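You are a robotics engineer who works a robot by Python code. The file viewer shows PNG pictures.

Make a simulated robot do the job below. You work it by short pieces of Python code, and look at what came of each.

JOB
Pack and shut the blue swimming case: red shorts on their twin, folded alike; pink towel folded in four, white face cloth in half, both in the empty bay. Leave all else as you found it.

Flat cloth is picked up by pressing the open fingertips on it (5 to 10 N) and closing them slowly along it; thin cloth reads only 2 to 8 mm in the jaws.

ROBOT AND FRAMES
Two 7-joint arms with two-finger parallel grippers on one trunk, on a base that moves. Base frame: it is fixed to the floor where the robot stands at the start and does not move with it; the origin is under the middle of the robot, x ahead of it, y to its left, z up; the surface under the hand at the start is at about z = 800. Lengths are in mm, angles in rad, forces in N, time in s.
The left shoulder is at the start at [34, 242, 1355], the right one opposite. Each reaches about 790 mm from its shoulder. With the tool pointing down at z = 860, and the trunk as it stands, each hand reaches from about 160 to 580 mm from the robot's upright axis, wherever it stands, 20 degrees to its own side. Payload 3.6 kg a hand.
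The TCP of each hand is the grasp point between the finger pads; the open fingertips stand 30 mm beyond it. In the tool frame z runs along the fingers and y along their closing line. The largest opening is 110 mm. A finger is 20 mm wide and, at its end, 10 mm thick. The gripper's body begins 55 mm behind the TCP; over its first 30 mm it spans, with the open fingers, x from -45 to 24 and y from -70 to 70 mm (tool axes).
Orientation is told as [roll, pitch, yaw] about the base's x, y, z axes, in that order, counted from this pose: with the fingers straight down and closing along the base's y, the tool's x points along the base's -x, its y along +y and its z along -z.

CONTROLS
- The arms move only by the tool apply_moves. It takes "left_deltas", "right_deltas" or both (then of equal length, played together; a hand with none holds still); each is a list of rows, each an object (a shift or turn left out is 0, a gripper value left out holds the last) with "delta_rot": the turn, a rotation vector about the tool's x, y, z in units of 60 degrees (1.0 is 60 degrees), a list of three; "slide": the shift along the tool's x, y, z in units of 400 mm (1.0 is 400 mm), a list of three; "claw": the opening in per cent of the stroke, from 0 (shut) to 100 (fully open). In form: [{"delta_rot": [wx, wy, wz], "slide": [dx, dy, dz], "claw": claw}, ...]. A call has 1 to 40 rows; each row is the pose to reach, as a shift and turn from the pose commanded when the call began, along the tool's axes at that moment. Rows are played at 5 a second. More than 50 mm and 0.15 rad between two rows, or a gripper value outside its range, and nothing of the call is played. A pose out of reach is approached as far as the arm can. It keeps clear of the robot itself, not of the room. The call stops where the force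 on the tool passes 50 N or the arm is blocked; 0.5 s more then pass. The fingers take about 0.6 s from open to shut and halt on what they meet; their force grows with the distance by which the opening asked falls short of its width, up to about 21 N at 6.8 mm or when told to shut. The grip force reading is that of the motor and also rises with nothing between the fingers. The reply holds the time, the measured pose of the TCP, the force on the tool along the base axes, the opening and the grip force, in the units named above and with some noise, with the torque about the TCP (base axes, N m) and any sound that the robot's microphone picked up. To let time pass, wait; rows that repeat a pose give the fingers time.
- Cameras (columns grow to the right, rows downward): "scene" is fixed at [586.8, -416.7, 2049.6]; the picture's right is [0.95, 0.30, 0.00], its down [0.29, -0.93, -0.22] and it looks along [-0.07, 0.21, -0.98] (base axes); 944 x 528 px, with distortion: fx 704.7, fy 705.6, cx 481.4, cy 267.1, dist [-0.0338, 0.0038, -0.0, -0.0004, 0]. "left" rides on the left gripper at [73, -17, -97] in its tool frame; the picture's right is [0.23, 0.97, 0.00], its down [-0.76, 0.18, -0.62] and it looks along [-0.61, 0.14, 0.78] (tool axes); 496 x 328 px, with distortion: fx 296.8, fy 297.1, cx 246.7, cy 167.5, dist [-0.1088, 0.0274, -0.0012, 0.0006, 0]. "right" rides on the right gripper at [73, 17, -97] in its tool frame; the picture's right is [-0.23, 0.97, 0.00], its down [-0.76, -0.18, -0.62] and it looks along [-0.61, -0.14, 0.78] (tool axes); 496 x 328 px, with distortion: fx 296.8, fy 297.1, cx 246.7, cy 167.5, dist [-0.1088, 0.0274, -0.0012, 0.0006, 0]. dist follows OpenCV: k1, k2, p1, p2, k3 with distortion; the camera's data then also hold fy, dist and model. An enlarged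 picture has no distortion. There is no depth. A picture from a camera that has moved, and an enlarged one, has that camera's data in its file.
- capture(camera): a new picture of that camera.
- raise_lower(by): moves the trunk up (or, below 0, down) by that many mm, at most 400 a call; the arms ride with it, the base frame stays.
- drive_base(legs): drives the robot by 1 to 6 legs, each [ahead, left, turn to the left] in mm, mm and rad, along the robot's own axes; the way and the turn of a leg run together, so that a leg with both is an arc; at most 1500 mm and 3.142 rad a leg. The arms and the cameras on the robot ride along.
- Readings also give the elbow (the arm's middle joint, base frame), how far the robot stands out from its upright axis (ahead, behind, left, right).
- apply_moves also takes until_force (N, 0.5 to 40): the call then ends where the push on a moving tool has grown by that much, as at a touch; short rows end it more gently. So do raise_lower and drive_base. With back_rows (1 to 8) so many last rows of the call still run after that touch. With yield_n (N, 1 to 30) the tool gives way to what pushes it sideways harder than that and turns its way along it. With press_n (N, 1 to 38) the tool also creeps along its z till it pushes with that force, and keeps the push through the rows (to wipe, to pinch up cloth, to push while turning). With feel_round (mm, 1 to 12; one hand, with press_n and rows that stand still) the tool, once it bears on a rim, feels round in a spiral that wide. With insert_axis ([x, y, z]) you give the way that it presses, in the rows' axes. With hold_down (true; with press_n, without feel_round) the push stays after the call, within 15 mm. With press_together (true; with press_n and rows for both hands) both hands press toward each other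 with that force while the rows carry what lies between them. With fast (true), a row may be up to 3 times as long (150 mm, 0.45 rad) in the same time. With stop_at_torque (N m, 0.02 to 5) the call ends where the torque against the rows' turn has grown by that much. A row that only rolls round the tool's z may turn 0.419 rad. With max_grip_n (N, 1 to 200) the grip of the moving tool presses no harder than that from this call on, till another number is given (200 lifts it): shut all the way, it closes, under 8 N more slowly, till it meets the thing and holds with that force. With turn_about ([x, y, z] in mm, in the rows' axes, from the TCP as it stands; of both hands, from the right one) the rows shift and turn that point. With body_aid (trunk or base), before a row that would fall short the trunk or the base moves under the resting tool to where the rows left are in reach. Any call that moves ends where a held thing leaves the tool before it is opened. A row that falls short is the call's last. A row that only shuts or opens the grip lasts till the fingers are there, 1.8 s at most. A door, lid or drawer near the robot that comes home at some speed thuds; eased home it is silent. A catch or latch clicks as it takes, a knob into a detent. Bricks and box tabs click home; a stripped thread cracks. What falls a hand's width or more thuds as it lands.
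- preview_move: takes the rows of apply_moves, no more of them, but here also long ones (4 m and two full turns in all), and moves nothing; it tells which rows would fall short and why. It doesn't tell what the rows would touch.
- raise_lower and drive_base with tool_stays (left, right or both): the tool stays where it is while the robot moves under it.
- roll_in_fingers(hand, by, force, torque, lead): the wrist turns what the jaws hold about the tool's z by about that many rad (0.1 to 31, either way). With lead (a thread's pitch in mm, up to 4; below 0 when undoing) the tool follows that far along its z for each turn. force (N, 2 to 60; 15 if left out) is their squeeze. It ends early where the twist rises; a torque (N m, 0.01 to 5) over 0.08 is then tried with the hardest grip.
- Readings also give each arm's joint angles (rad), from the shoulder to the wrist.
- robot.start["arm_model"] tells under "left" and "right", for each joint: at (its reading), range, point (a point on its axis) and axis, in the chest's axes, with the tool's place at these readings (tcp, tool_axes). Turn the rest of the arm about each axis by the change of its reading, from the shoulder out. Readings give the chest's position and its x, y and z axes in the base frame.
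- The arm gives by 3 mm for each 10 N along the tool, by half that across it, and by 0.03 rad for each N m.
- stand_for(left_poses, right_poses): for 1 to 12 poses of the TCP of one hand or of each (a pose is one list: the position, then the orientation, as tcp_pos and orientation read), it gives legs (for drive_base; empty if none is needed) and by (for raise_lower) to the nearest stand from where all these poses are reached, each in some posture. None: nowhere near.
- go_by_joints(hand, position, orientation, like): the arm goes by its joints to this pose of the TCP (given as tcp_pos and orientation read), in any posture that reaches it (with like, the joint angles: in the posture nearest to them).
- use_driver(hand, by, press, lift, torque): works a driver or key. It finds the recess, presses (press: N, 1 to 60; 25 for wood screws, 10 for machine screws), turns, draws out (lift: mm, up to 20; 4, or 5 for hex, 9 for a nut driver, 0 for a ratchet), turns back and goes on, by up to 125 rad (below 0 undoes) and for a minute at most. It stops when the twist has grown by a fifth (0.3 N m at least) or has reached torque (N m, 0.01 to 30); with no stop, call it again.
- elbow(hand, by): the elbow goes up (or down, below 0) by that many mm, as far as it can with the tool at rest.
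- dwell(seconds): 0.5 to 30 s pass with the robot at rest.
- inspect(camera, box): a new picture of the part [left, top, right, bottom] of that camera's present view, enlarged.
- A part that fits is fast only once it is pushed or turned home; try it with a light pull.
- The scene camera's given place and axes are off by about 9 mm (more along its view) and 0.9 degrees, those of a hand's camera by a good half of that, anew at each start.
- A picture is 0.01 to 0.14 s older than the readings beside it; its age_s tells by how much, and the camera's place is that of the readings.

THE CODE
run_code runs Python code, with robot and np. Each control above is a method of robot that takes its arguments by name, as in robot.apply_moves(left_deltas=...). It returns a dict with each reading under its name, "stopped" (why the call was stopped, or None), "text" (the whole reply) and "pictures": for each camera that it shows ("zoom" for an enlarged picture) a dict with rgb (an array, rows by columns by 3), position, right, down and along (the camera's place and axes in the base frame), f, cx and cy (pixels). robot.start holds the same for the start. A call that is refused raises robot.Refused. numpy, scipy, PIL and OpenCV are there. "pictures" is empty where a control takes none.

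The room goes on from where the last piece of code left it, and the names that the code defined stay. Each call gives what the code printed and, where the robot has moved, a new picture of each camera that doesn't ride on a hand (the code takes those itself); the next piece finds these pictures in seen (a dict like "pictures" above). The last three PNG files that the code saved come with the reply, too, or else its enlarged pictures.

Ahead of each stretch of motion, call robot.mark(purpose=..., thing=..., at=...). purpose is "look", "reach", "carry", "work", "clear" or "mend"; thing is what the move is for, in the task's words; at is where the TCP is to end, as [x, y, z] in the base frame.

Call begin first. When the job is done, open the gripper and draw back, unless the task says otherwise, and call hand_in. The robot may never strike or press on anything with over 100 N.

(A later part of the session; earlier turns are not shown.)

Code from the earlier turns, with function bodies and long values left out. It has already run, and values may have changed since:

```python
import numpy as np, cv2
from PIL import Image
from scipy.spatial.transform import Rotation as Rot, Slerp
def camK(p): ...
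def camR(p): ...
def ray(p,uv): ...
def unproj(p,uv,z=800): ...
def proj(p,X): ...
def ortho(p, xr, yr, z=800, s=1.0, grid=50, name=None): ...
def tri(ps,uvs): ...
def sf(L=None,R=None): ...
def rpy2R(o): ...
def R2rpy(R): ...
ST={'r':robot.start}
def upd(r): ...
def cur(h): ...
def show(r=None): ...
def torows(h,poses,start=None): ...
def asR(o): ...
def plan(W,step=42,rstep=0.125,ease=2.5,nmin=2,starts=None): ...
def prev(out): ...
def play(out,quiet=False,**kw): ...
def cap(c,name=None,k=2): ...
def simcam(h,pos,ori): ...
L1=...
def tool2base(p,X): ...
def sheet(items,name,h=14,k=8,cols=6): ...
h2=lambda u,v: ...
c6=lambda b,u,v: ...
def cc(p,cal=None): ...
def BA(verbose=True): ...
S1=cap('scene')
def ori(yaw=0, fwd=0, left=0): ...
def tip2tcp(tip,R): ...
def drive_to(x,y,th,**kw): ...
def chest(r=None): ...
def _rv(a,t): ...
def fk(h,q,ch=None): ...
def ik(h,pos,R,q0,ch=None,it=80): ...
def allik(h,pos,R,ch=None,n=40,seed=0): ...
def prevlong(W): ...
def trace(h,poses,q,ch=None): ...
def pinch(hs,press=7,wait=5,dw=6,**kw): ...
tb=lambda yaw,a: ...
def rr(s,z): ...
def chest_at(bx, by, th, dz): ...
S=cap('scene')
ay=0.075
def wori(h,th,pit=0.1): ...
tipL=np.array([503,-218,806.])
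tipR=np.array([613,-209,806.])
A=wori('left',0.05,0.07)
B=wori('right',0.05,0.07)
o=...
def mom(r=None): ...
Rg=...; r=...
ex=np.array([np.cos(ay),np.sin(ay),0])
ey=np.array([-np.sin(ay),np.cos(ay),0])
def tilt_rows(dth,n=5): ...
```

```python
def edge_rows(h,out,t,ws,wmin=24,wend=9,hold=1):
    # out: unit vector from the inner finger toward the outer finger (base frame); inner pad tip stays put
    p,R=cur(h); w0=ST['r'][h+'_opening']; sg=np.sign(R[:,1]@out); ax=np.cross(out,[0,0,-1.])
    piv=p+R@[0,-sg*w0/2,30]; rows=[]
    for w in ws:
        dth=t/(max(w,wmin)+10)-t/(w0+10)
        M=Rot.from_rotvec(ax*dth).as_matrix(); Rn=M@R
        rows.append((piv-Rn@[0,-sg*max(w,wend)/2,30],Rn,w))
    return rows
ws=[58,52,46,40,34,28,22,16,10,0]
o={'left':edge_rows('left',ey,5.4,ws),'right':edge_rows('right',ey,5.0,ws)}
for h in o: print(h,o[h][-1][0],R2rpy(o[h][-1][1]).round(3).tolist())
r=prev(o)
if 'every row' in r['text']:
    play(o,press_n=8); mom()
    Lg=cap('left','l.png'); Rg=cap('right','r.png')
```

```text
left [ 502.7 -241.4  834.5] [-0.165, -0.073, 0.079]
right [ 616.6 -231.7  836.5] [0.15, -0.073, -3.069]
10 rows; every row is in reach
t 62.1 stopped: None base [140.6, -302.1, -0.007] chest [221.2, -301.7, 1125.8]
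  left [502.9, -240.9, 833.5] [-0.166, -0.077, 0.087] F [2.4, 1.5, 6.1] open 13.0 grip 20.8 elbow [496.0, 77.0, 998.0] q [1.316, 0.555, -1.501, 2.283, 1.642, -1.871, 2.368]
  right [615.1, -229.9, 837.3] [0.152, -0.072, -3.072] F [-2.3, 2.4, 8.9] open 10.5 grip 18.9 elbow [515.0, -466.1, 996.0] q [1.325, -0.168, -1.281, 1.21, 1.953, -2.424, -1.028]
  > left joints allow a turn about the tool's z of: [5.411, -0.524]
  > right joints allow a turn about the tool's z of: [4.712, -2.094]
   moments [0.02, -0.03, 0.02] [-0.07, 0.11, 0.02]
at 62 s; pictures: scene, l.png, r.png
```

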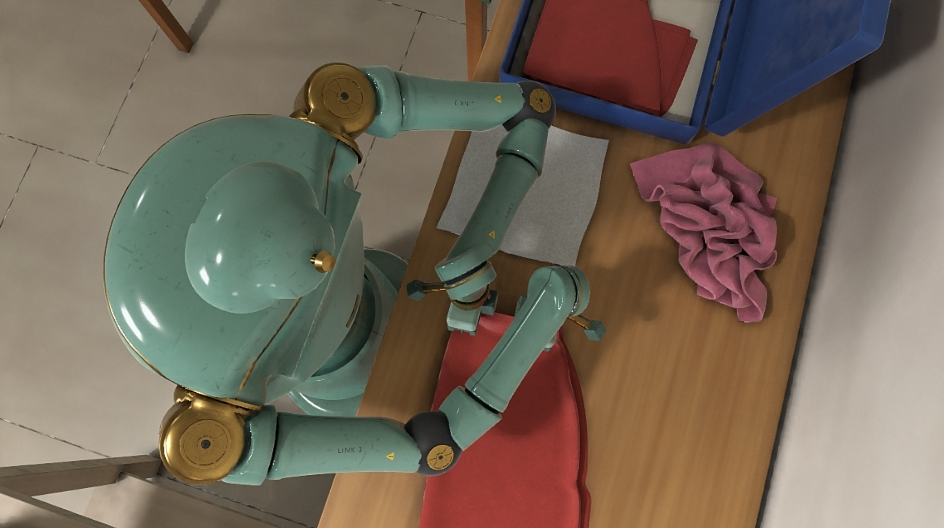

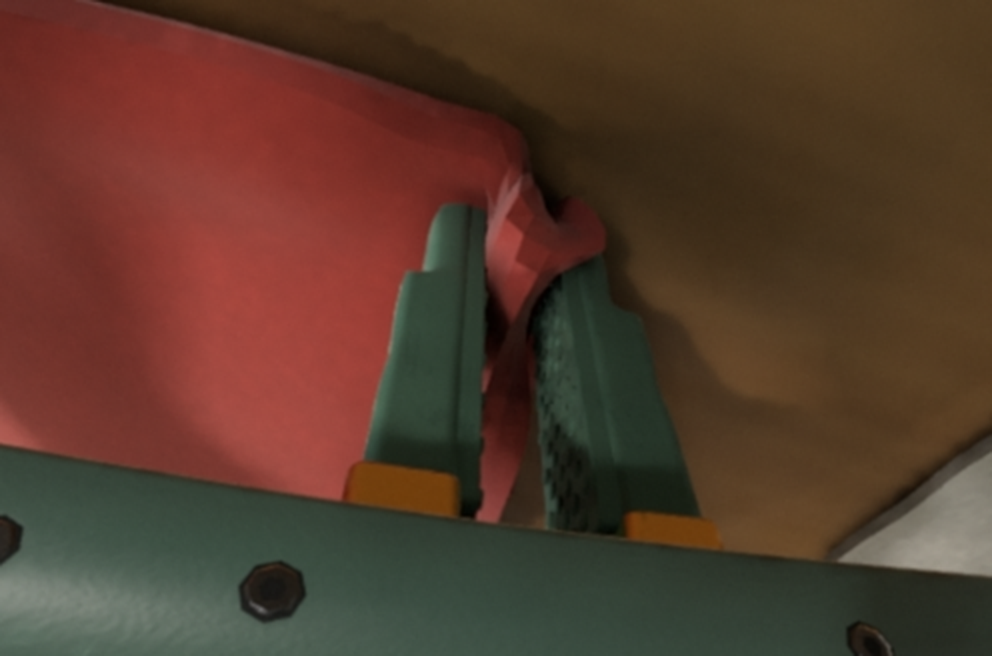

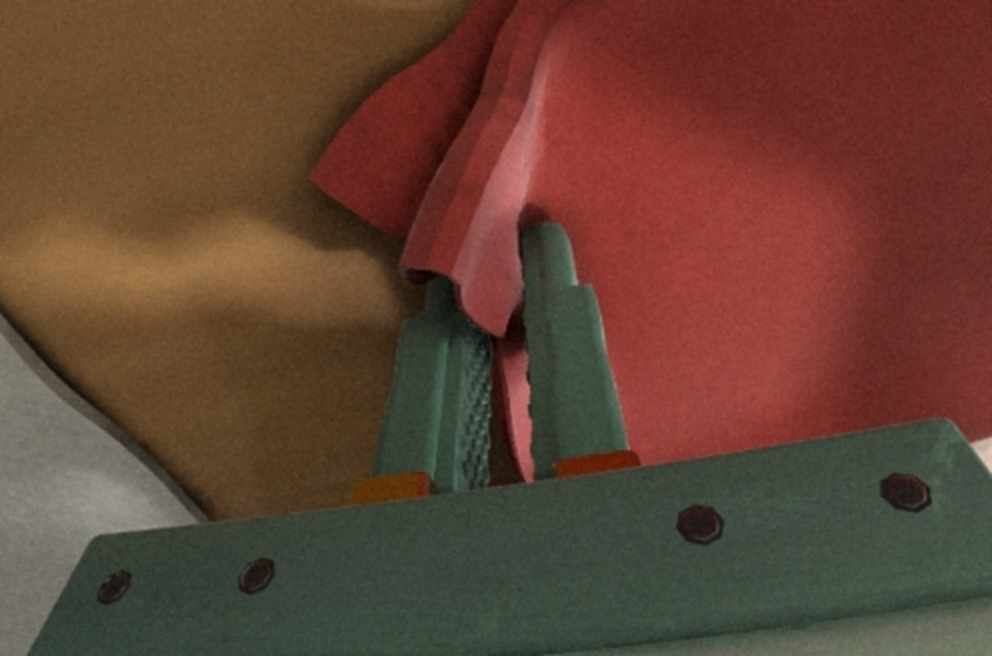

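```python
robot.mark(purpose='carry',thing='red shorts',at=[588,451,860])
pL,RL=cur('left'); pR,RR=cur('right')
A0=wori('left',0.0,0.07); B0=wori('right',0.0,0.07)
tl=pL+30*RL[:,2]; tr=pR+30*RR[:,2]; print(tl,tr,np.linalg.norm(tl-tr))
o=plan({'left':[(tip2tcp(tl+[2,-6,30],RL),RL,None),(tip2tcp(tl+[20,-55,110],A0),A0,None)],'right':[(tip2tcp(tr+[2,-6,28],RR),RR,None),(tip2tcp(tr+[20,-55,107],B0),B0,None)]},step=25); r=prev(o)
if 'every row' in r['text']:
    play(o); mom()
    Lg=cap('left','l.png'); Rg=cap('right','r.png')
```

```text
[ 505.6 -245.6  804. ] [ 613.3 -234.6  807.7] 108.32019203330964
7 rows; every row is in reach
t 64.0 stopped: None base [140.6, -302.1, -0.007] chest [222.4, -302.0, 1124.9]
  left [523.8, -301.6, 941.5] [-0.003, -0.063, 0.077] F [2.5, -0.1, -0.5] open 12.6 grip 21.2 elbow [553.0, -16.0, 1115.1] q [1.756, 0.244, -1.511, 2.056, 2.183, -2.019, 2.564]
  right [635.9, -291.4, 940.8] [0.0, -0.075, -3.068] F [-2.6, -0.6, -0.3] open 8.6 grip 14.6 elbow [545.0, -548.8, 1052.1] q [1.527, 0.096, -1.204, 1.484, 2.292, -2.445, -0.962]
  > left joints allow a turn about the tool's z of: [6.109, -1.571]
  > right joints allow a turn about the tool's z of: [4.887, -2.269]
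   moments [0.05, -0.01, -0.02] [0.03, 0.08, 0.0]
at 64 s; pictures: scene, l.png, r.png
```

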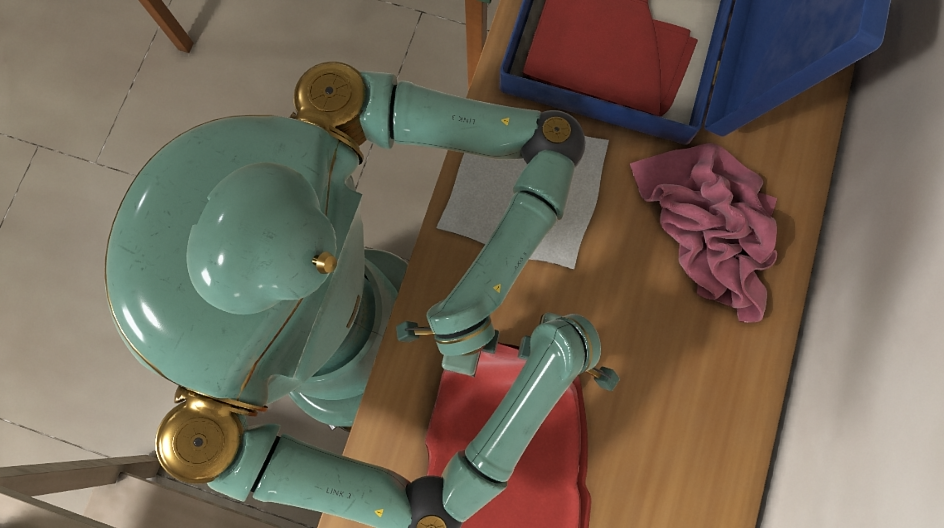

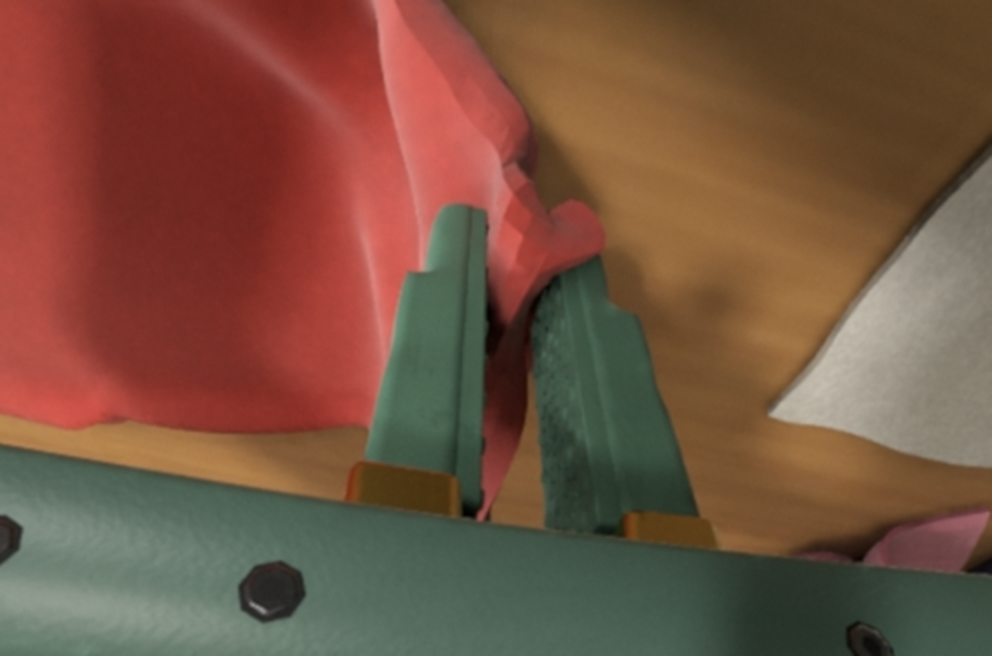

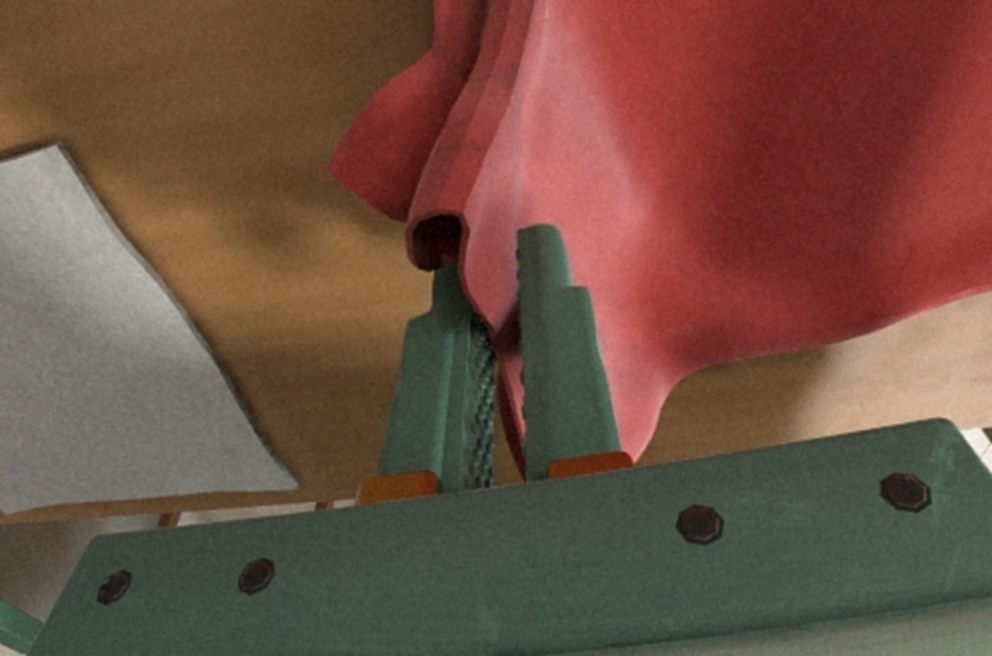

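```python
def emul(W,chs):
    c,C=chest(); out={}
    for h,w in W.items():
        out[h]=[]
        for (p,R),(c2,C2) in zip(w,chs):
            M=C@C2.T; out[h].append((c+M@(np.array(p,float)-c2),M@asR(R)))
    return prevlong(out)
def cori(h,tl): return Rot.from_rotvec([tl,0,0]).as_matrix()@(ori(0,0.07) if h=='left' else ori(np.pi,-0.07))
path=[(330,1320,0.2,100),(470,1320,0.4,100),(430,1245,0.35,100),(330,1140,0.15,100),(235,1042,0,100),(290,1025,0,100),(350,990,0,100),(350,990,0,-130),(420,900,0,-130),(451,830,0,-130),(451,920,0,-130)]
for stand in [(175,100,0.72),(150,110,0.6),(190,110,0.8)]:
    W={h:[(tip2tcp([x,y,z],cori(h,tl)),cori(h,tl)) for y,z,tl,dz in path] for h,x in [('left',475),('right',583)]}
    print(stand,end=' '); emul(W,[chest_at(*stand,p[3]) for p in path])
```

```text
(175, 100, 0.72) every row is in reach
(150, 110, 0.6) every row is in reach
(190, 110, 0.8) every row is in reach
at 64 s; pictures: scene
```

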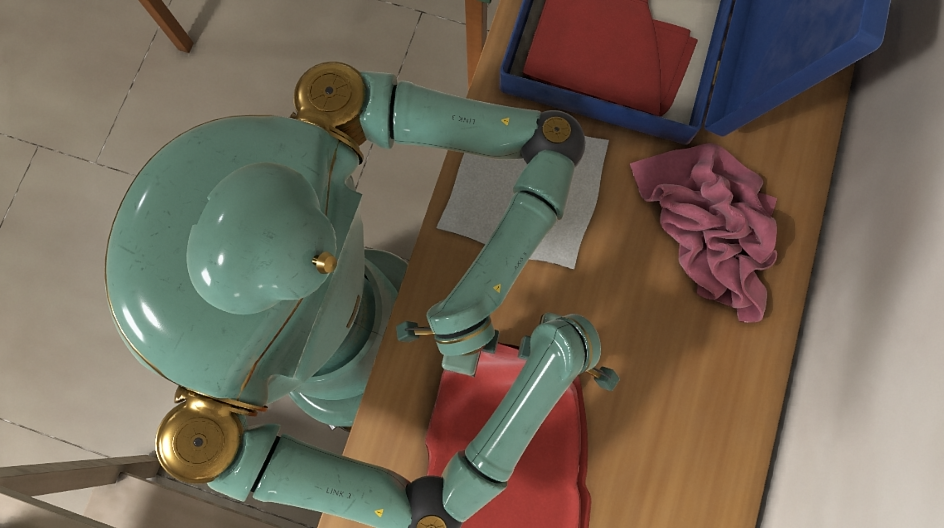

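```python
r=upd(robot.raise_lower(by=350)); show(r); mom(); print(r['chest axes'],r['stands out'])
Lg=cap('left','l.png'); Rg=cap('right','r.png')
r=robot.inspect(camera='scene',box=[400,0,560,110]); Z=dict(r['pictures']['zoom']); Z['cam']='scene'
for z in [700,725,750,775]: print(z,unproj(cc(S1),[[487.5,2.5]],z=z),unproj(cc(L1),[h2(800,62),h2(990,238)],z=z).tolist())
print('leg foot',unproj(cc(L1),[h2(765,38),h2(742,48)],z=0),'other leg',unproj(cc(S),[[180,50],[193,42]],z=0))
```

```text
t 68.9 stopped: None base [140.6, -302.1, -0.007] chest [150.6, -301.5, 1475.0]
  left [524.5, -301.3, 1290.1] [0.0, -0.063, 0.075] F [1.9, -0.1, -1.1] open 12.6 grip 20.7 elbow [470.0, -28.1, 1565.0] q [1.904, 0.195, -1.908, 1.808, 2.192, -1.478, 2.046]
  right [636.2, -292.0, 1289.9] [0.0, -0.068, -3.068] F [-1.4, -0.2, -1.1] open 8.6 grip 14.9 elbow [479.1, -523.1, 1443.1] q [1.452, 0.017, -1.328, 1.096, 2.178, -2.199, -1.391]
   moments [0.04, 0.0, -0.01] [0.0, 0.1, 0.0]
[[0.9999, -0.0078, -0.0091], [0.0078, 1.0, 0.0], [0.0091, 0.0, 1.0]] [600.0, 320.0, 330.0, 300.0]
700 [[318.  432.3 700. ]] [[340.30891982954796, 619.9796111250405, 700.0], [335.9482383693902, 967.5479405495471, 700.0]]
725 [[323.  416.6 725. ]] [[339.4159887291783, 605.2299227343765, 725.0], [335.2550692250554, 936.8762156661961, 725.0]]
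750 [[327.9 400.9 750. ]] [[338.52305762880866, 590.4802343437126, 750.0], [334.56190008072065, 906.2044907828451, 750.0]]
775 [[332.9 385.2 775. ]] [[337.630126528439, 575.7305459530487, 775.0], [333.8687309363859, 875.532765899494, 775.0]]
leg foot [[375.4 935.2   0. ]
 [416.5 912.    0. ]] other leg [[-717.6  405.1    0. ]
 [-688.4  444.4    0. ]]
at 70 s; pictures: scene, l.png, r.png
```

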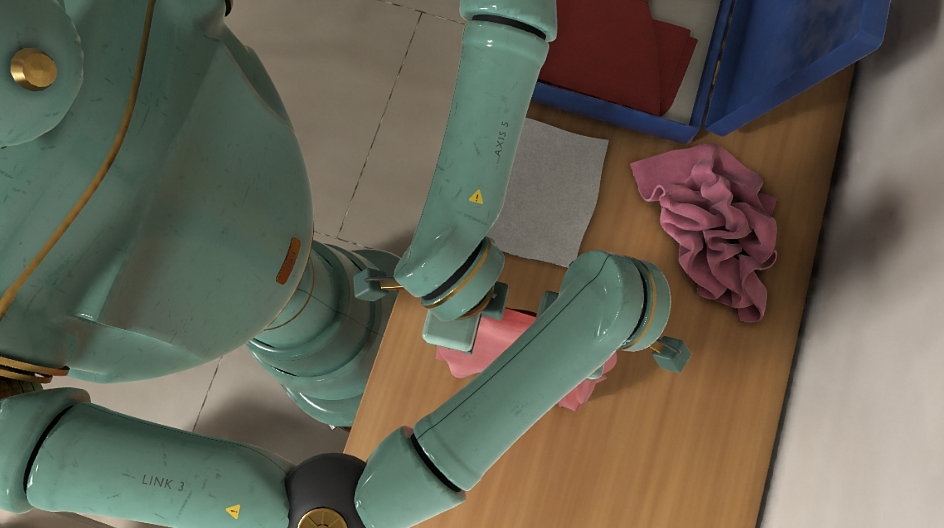

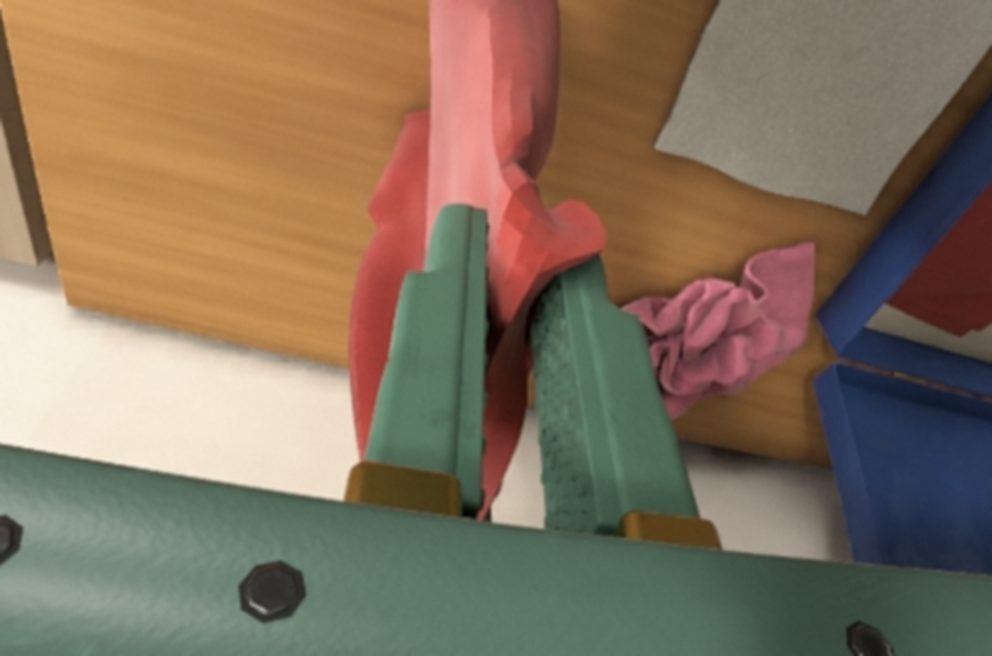

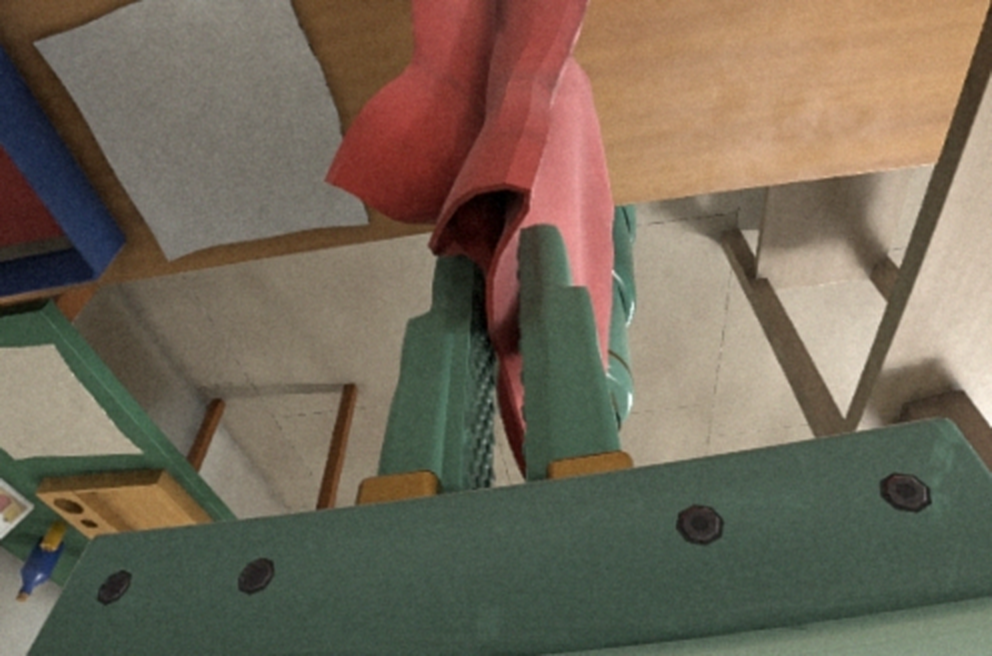

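```python
S=cap('scene')
r=robot.inspect(camera='scene',box=[410,280,660,430]); Z=dict(r['pictures']['zoom']); Z['cam']='scene'; Image.fromarray(Z['rgb']).save('z1.png')
print('side table corner',tri([cc(S1),cc(Rg)],[(487.5,2.5),h2(48,300)]))
print('side table edge',unproj(cc(Rg),[h2(48,300),h2(230,515)],z=780),'box',unproj(cc(Rg),[h2(165,470),h2(38,485)],z=830))
for z in [830,900,1000,1100]: print(z,unproj(cc(Lg),[h2(407,112),h2(370,212),h2(350,370)],z=z).round().tolist(),unproj(cc(S),[(570,408),(560,403),(615,365),(437,350),(455,377)],z=z).round().tolist())
```

```text
side table corner (array([328.8, 396.9, 755.8]), [np.float64(0.42719202901295283), np.float64(0.42719202901287956)])
side table edge [[ 343.6  369.6  780. ]
 [-202.1  361.1  780. ]] box [[ 19.  352.8 830. ]
 [  5.3 619.  830. ]]
830 [[683.0, -349.0, 830.0], [799.0, -364.0, 830.0], [1042.0, -351.0, 830.0]] [[716.0, -342.0, 830.0], [697.0, -339.0, 830.0], [769.0, -249.0, 830.0], [469.0, -319.0, 830.0], [513.0, -353.0, 830.0]]
900 [[653.0, -346.0, 900.0], [754.0, -359.0, 900.0], [966.0, -348.0, 900.0]] [[708.0, -347.0, 900.0], [691.0, -344.0, 900.0], [758.0, -258.0, 900.0], [475.0, -325.0, 900.0], [517.0, -357.0, 900.0]]
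1000 [[611.0, -341.0, 1000.0], [691.0, -352.0, 1000.0], [857.0, -343.0, 1000.0]] [[698.0, -353.0, 1000.0], [682.0, -350.0, 1000.0], [743.0, -272.0, 1000.0], [485.0, -333.0, 1000.0], [523.0, -362.0, 1000.0]]
1100 [[569.0, -337.0, 1100.0], [627.0, -344.0, 1100.0], [748.0, -338.0, 1100.0]] [[687.0, -359.0, 1100.0], [672.0, -356.0, 1100.0], [728.0, -286.0, 1100.0], [495.0, -341.0, 1100.0], [529.0, -367.0, 1100.0]]
at 72 s; pictures: z1.png
```

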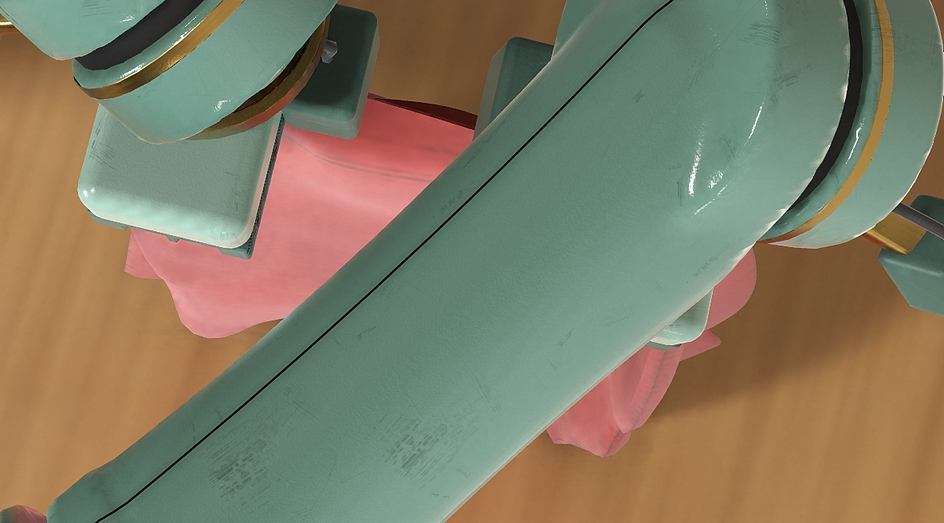

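```python
def base_now():
    c,C=chest(); th=np.arctan2(C[1,0],C[0,0]); dz=c[2]-1355
    off=np.interp(dz,[-400,-230,0,120,300],[120,75,13,3,-10])
    return np.array([c[0]-off*np.cos(th),c[1]-off*np.sin(th),th])
def xf_to_now(stand):
    b=base_now(); M=Rot.from_rotvec([0,0,b[2]-stand[2]]).as_matrix()
    return lambda p,R:(np.array([b[0],b[1],0])+M@(np.array(p,float)-[stand[0],stand[1],0]),M@asR(R))
def drive_abs(x,y,th,**kw):
    bx,by,bt=base_now(); d=Rot.from_rotvec([0,0,-bt]).apply([x-bx,y-by,0]); dth=th-bt
    if abs(dth)>1e-3: d=Rot.from_rotvec([0,0,-dth/2]).apply(d)*(dth/2)/np.sin(dth/2)
    r=upd(robot.drive_base(legs=[[float(d[0]),float(d[1]),float(dth)]],**kw)); show(r); print('base',base_now().round(3).tolist()); return r
print(base_now())
stand=(160,100,0.65); T=xf_to_now(stand)
W={h:[T(tip2tcp([x,365,1340],cori(h,0.1)),cori(h,0.1))+(None,)] for h,x in [('left',480),('right',587)]}
o=plan(W,step=25,rstep=0.07); r=prev(o)
if 'every row' in r['text']:
    play(o)
    drive_abs(*stand)
    Lg=cap('left','l.png'); Rg=cap('right','r.png')
```

```text
[ 147.6 -301.5   -0. ]
13 rows; every row is in reach
t 76.2 stopped: None base [140.6, -302.1, -0.007] chest [150.5, -301.7, 1475.0]
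  left [558.6, -289.1, 1370.8] [0.096, -0.07, -0.665] F [0.7, -1.0, -0.8] open 11.3 grip 19.0 elbow [462.9, -16.0, 1580.2] q [1.941, 0.241, -1.728, 1.693, 2.349, -1.787, 1.319]
  right [647.3, -355.7, 1371.2] [-0.094, -0.072, 2.491] F [-0.9, 0.7, -1.6] open 8.2 grip 13.6 elbow [475.0, -603.0, 1499.0] q [1.637, 0.274, -1.375, 1.299, 2.334, -2.079, -0.75]
  > left joints allow a turn about the tool's z of: [5.061, -2.269]
  > right joints allow a turn about the tool's z of: [4.363, -2.618]
t 79.3 stopped: None base [159.4, 104.8, 0.641] chest [161.8, 108.5, 1475.2]
  left [479.2, 364.7, 1370.8] [0.1, -0.07, -0.016] F [1.4, 0.1, -0.7] open 11.5 grip 19.7 elbow [239.1, 523.1, 1581.1] q [1.943, 0.239, -1.73, 1.691, 2.349, -1.789, 1.321]
  right [590.3, 365.9, 1370.8] [-0.098, -0.068, 3.138] F [-0.9, -0.1, -1.7] open 8.2 grip 13.3 elbow [603.1, 63.0, 1497.9] q [1.634, 0.278, -1.375, 1.304, 2.327, -2.073, -0.749]
base [159.409, 106.712, 0.642]
at 80 s; pictures: scene, l.png, r.png
```

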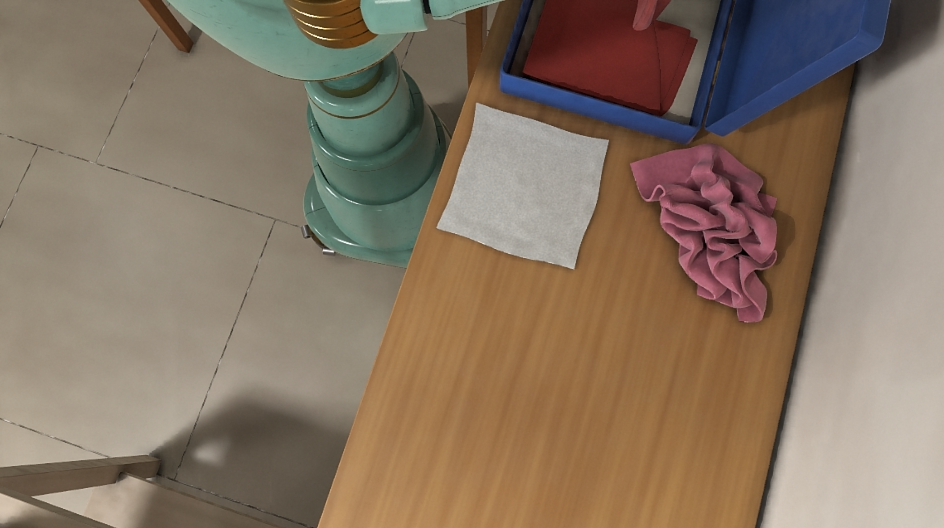

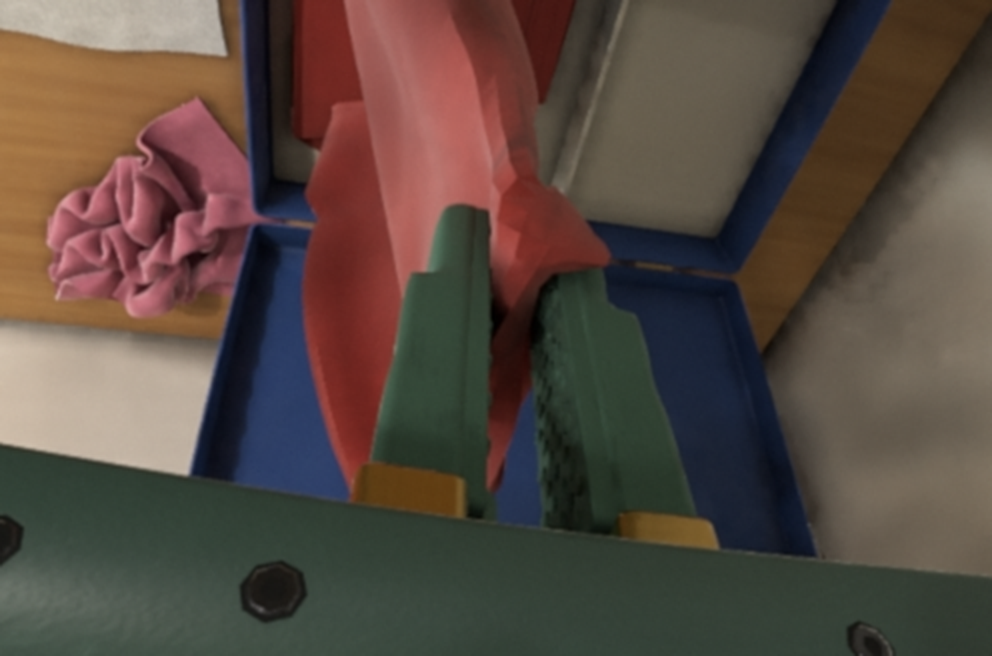

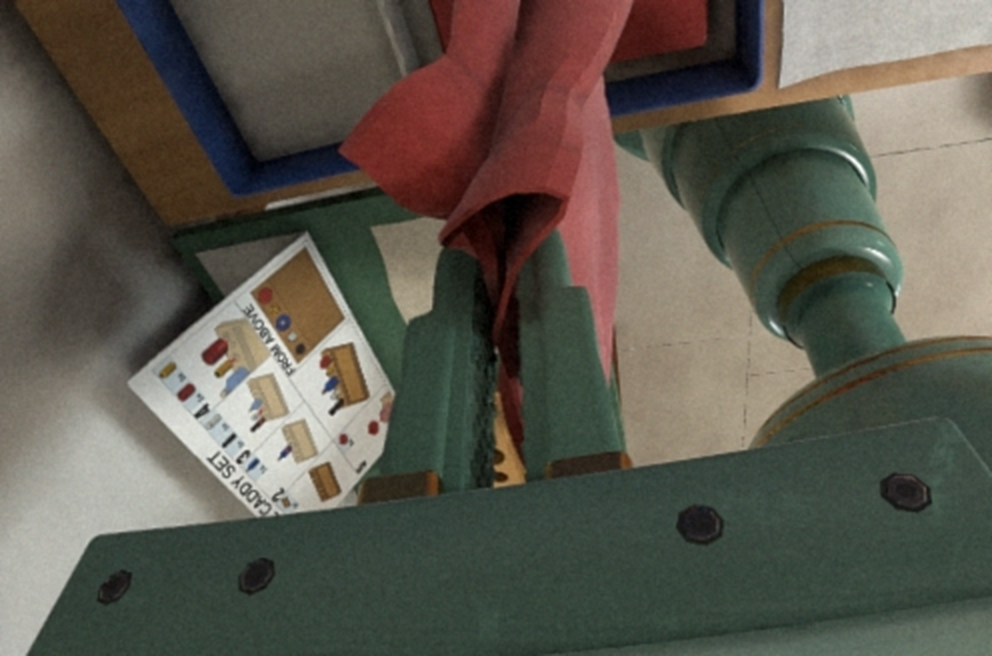

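```python
S=cap('scene')
r=robot.inspect(camera='scene',box=[560,0,720,90]); Z=dict(r['pictures']['zoom']); Z['cam']='scene'; Image.fromarray(Z['rgb']).save('z1.png')
r=robot.inspect(camera='left',box=[120,0,300,130]); Z2=dict(r['pictures']['zoom']); Z2['cam']='left'; Image.fromarray(Z2['rgb']).resize((992,648),Image.LANCZOS).save('z2.png')
for uv in [(634,27),(647,29)]: print(tri([cc(S),cc(Lg)],[uv,h2(332,103)]))
for z in [760,850,950,1000,1050,1100]: print(z,unproj(cc(Rg),[h2(305,232),h2(128,383),h2(258,515),h2(392,392)],z=z).round().tolist(),unproj(cc(L1),[h2(977,178)],z=z).round().tolist())
for uv in [h2(305,232),h2(128,383)]: print(tri([cc(Rg),cc(L1)],[uv,h2(977,178)]))
```

```text
(array([618.7, 290.2, 971.7]), [np.float64(6.739925716315431), np.float64(6.739925716315284)])
(array([632.4, 292.9, 963.1]), [np.float64(16.839400705486106), np.float64(16.83940070548603)])
760 [[288.0, 784.0, 760.0], [30.0, 1324.0, 760.0], [-477.0, 1309.0, 760.0], [-68.0, 779.0, 760.0]] [[307.0, 812.0, 760.0]]
850 [[338.0, 727.0, 850.0], [113.0, 1198.0, 850.0], [-329.0, 1184.0, 850.0], [27.0, 723.0, 850.0]] [[309.0, 717.0, 850.0]]
950 [[393.0, 664.0, 950.0], [205.0, 1058.0, 950.0], [-165.0, 1046.0, 950.0], [133.0, 660.0, 950.0]] [[312.0, 611.0, 950.0]]
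1000 [[420.0, 632.0, 1000.0], [250.0, 988.0, 1000.0], [-83.0, 977.0, 1000.0], [186.0, 629.0, 1000.0]] [[314.0, 558.0, 1000.0]]
1050 [[448.0, 601.0, 1050.0], [296.0, 918.0, 1050.0], [-1.0, 908.0, 1050.0], [239.0, 598.0, 1050.0]] [[315.0, 505.0, 1050.0]]
1100 [[475.0, 569.0, 1100.0], [342.0, 848.0, 1100.0], [81.0, 839.0, 1100.0], [292.0, 567.0, 1100.0]] [[317.0, 452.0, 1100.0]]
(array([310.1, 758.9, 805.9]), [np.float64(3.792549101337164), np.float64(3.792549101337193)])
(array([ 347.3,  696.5, 1049. ]), [np.float64(135.12866721777573), np.float64(135.128667217776)])
at 83 s; pictures: z1.png, z2.png
```

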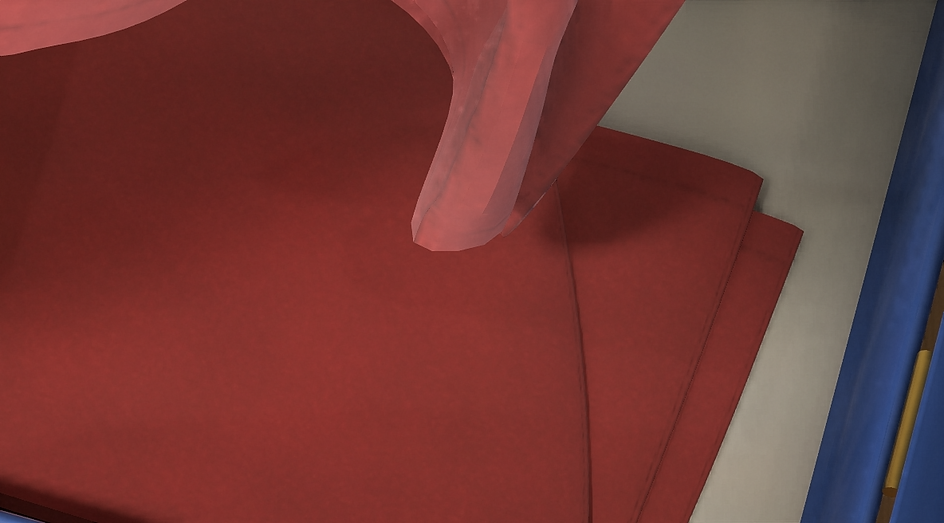

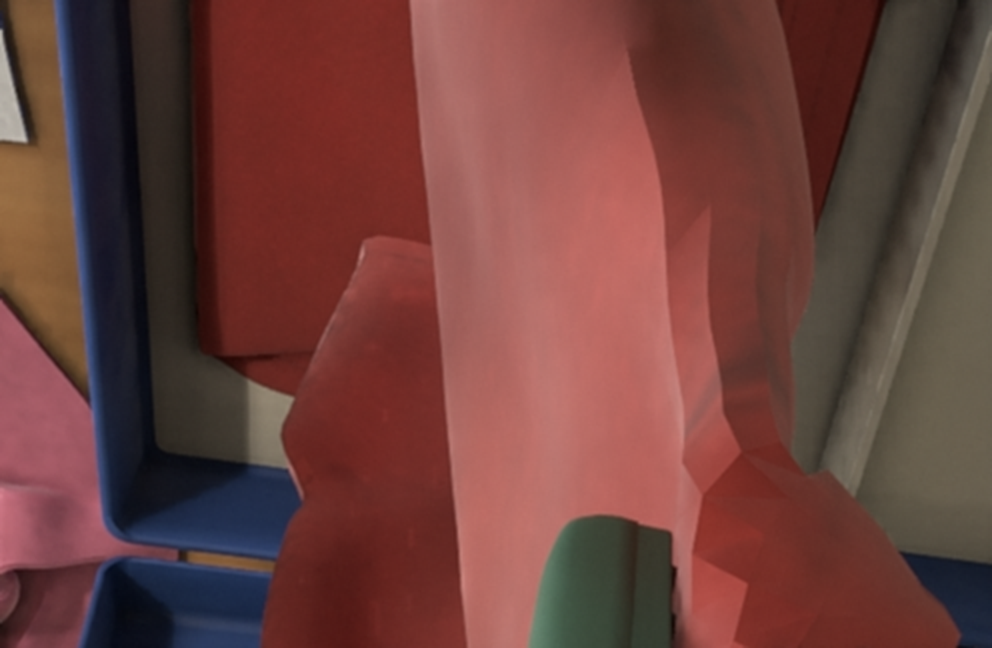

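```python
SEP=106.5
def pair(x,y,z,yaw,tl,dz=0):
    Rz=Rot.from_rotvec([0,0,yaw]).as_matrix(); A=Rz@cori('left',tl); B=Rz@cori('right',tl)
    c=np.array([x,y,z],float); u=Rz@[1,0,0]
    return (tip2tcp(c-u*SEP/2-[0,0,dz/2],A),A,None),(tip2tcp(c+u*SEP/2+[0,0,dz/2],B),B,None)
def pairW(L):
    ps=[pair(*a) for a in L]; return {'left':[p[0] for p in ps],'right':[p[1] for p in ps]}
tips_now=lambda: [cur(h)[0]+30*cur(h)[1][:,2] for h in ['left','right']]
t=tips_now(); print(t,np.linalg.norm(t[0]-t[1]))
o=plan(pairW([(590,480,1315,-0.12,0.45),(597,505,1280,-0.14,0.5),(592,475,1240,-0.14,0.42),(585,420,1212,-0.14,0.3),(571,320,1178,-0.14,0.12),(564,270,1148,-0.14,0.05)]),step=22,rstep=0.08); r=prev(o)
if 'every row' in r['text']:
    play(o); mom()
    Lg=cap('left','l.png'); Rg=cap('right','r.png')
    r=robot.inspect(camera='scene',box=[490,0,750,150]); Image.fromarray(r['pictures']['zoom']['rgb']).save('z1.png')
```

```text
[array([ 481.3,  367.7, 1341. ]), array([ 588.3,  368.8, 1341. ])] 106.95298254710663
22 rows; every row is in reach
t 91.1 stopped: None base [159.5, 104.5, 0.641] chest [162.9, 106.6, 1474.8]
  left [509.4, 274.9, 1178.5] [0.045, -0.068, -0.143] F [0.7, 0.0, -0.8] open 11.5 grip 19.1 elbow [300.9, 471.1, 1442.1] q [1.494, -0.017, -1.819, 1.518, 1.869, -1.553, 1.25]
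  right [618.8, 259.9, 1177.5] [-0.053, -0.071, 3.007] F [-0.1, 0.3, -1.3] open 7.8 grip 13.2 elbow [621.1, -41.1, 1386.0] q [1.232, 0.597, -1.419, 1.607, 1.892, -1.77, -0.824]
  > left joints allow a turn about the tool's z of: [4.363, -2.269]
  > right joints allow a turn about the tool's z of: [4.189, -2.269]
   moments [0.02, 0.03, -0.01] [0.05, 0.06, 0.02]
at 92 s; pictures: scene, l.png, r.png, z1.png
```

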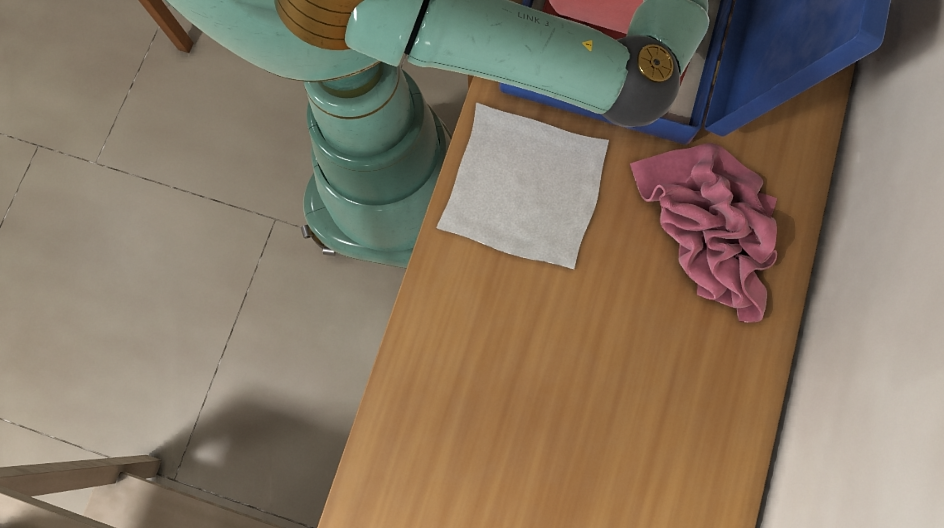

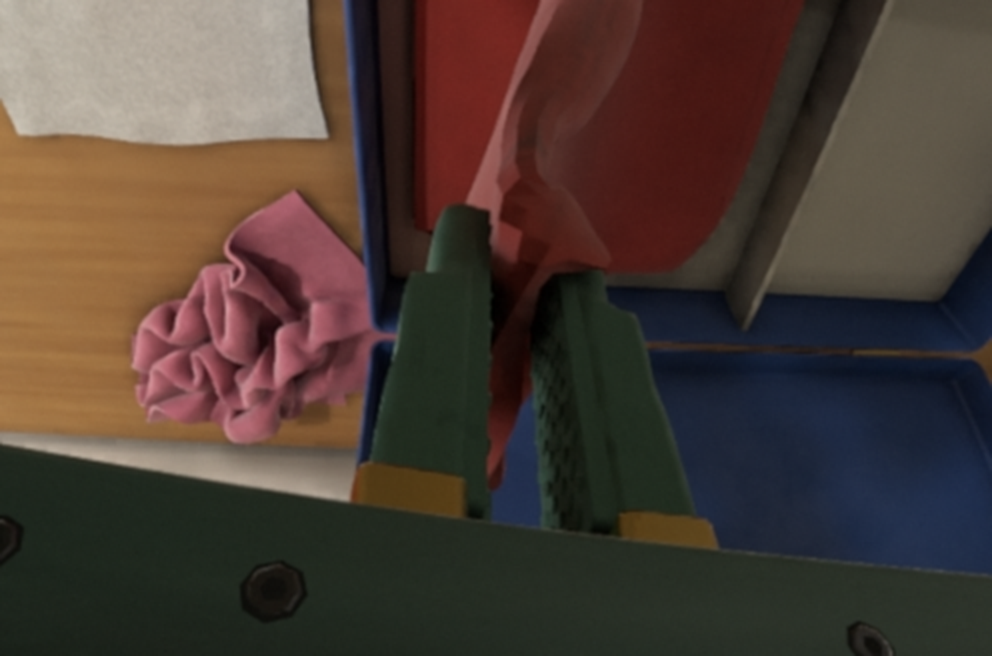

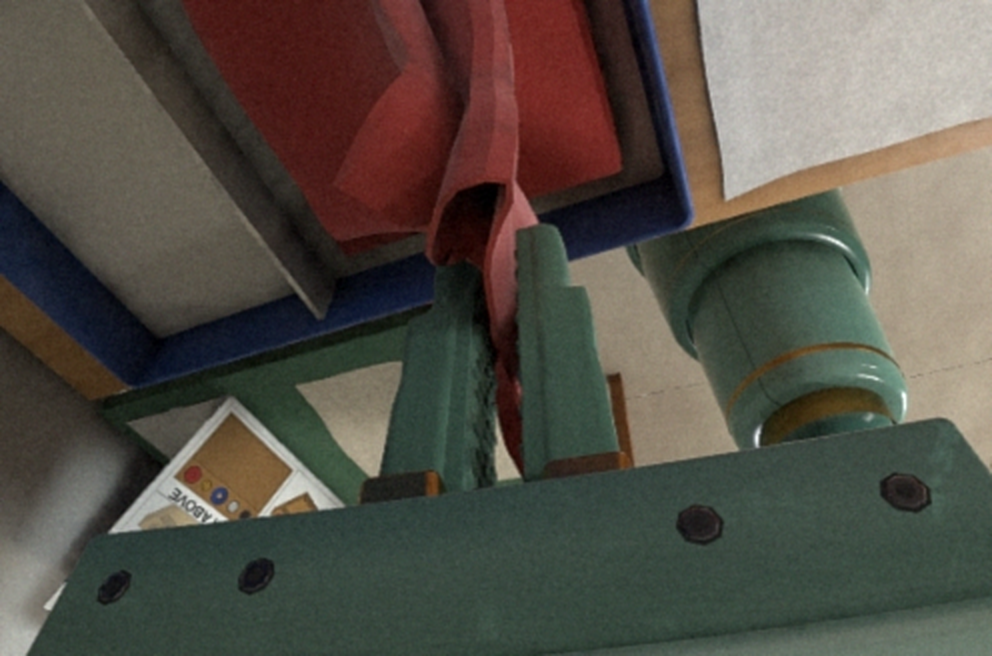

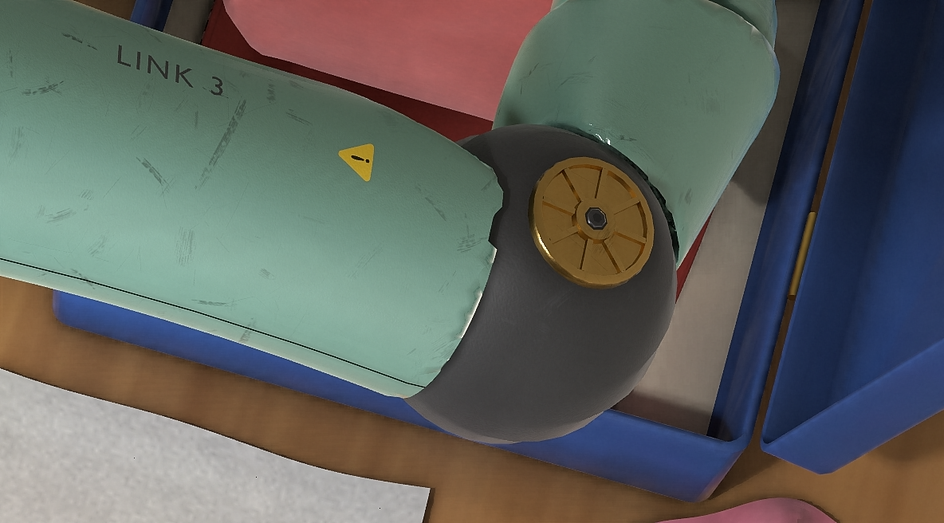

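```python
def bright(p,g=0.7):
    q=dict(cc(p)); q['rgb']=(255*(p['rgb']/255.)**g).astype(np.uint8); return q
a=ortho(bright(Lg),(400,820),(180,600),z=818,s=2); b=ortho(bright(Rg),(400,820),(180,600),z=818,s=2)
Image.fromarray(np.hstack([np.array(a),np.array(b)])).save('o1.png')
```

```text
at 92 s; pictures: o1.png
```

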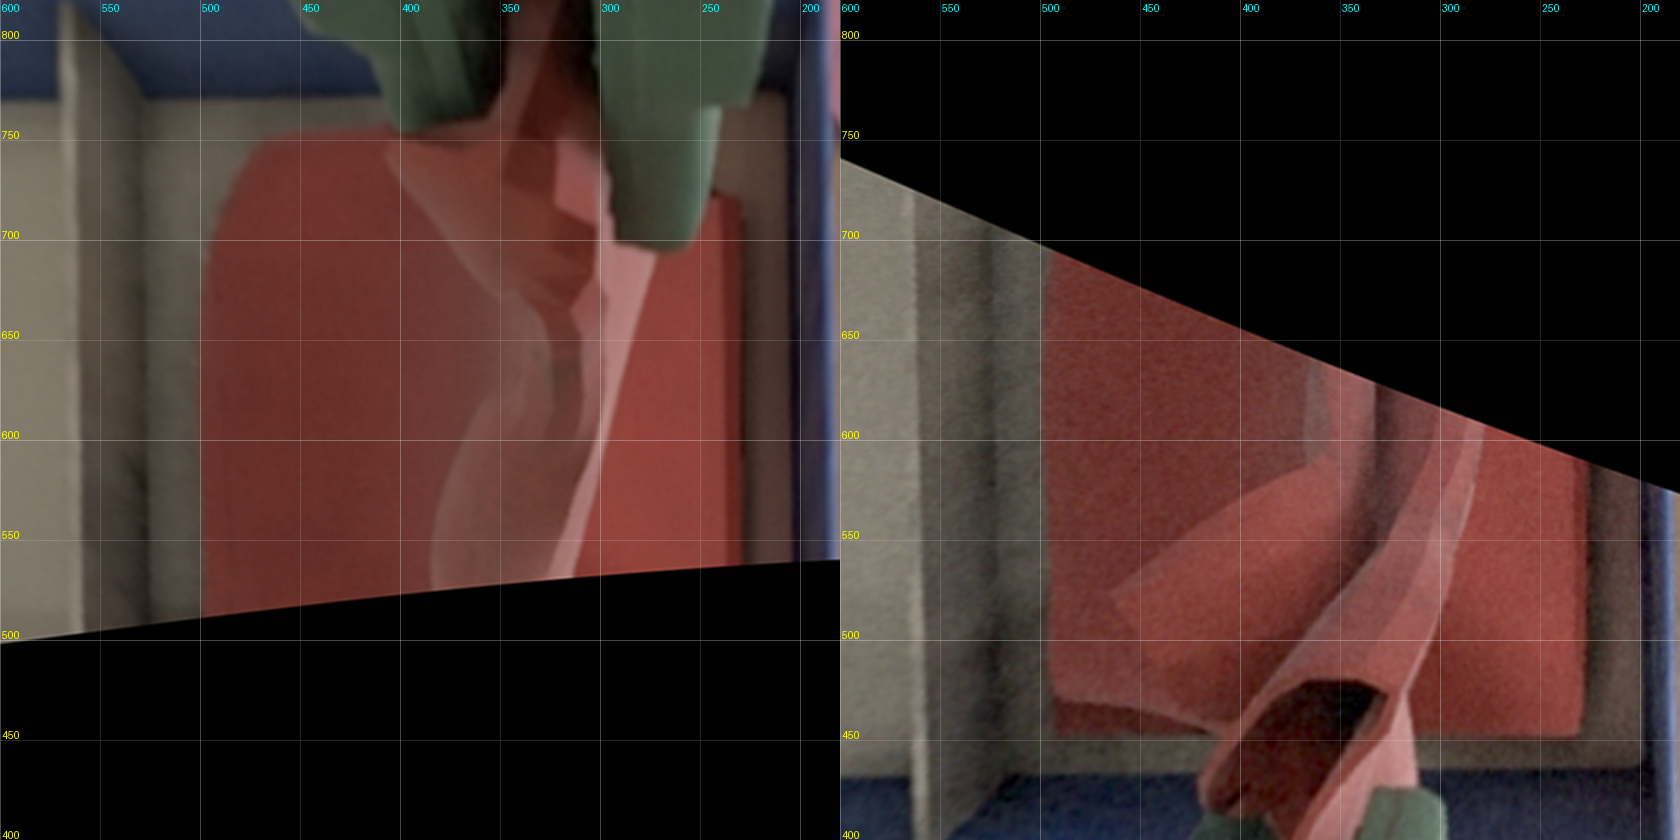

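```python
o=plan(pairW([(564,200,1152,-0.08,0.05)]),step=18,rstep=0.08); r=prev(o)
if 'every row' in r['text']:
    play(o); mom()
    Lg=cap('left'); Rg=cap('right')
    a=ortho(bright(Lg),(400,820),(180,600),z=818,s=2); b=ortho(bright(Rg),(400,820),(180,600),z=818,s=2)
    Image.fromarray(np.hstack([np.array(a),np.array(b)])).save('o1.png')
```

```text
6 rows; every row is in reach
t 94.0 stopped: None base [159.5, 104.5, 0.641] chest [162.9, 106.4, 1474.8]
  left [508.3, 203.3, 1180.8] [0.057, -0.072, -0.084] F [1.1, -0.1, -0.4] open 11.5 grip 18.6 elbow [327.2, 418.1, 1445.8] q [1.508, -0.204, -1.841, 1.459, 1.897, -1.569, 1.443]
  right [618.6, 193.9, 1182.4] [-0.045, -0.073, 3.063] F [-0.4, 0.5, -1.6] open 7.8 grip 13.2 elbow [624.0, -103.9, 1393.1] q [1.208, 0.799, -1.41, 1.813, 1.911, -1.773, -0.874]
  > left joints allow a turn about the tool's z of: [4.538, -1.745]
  > right joints allow a turn about the tool's z of: [4.014, -2.269]
   moments [0.02, 0.03, 0.0] [0.01, 0.07, 0.0]
at 94 s; pictures: scene, o1.png
```

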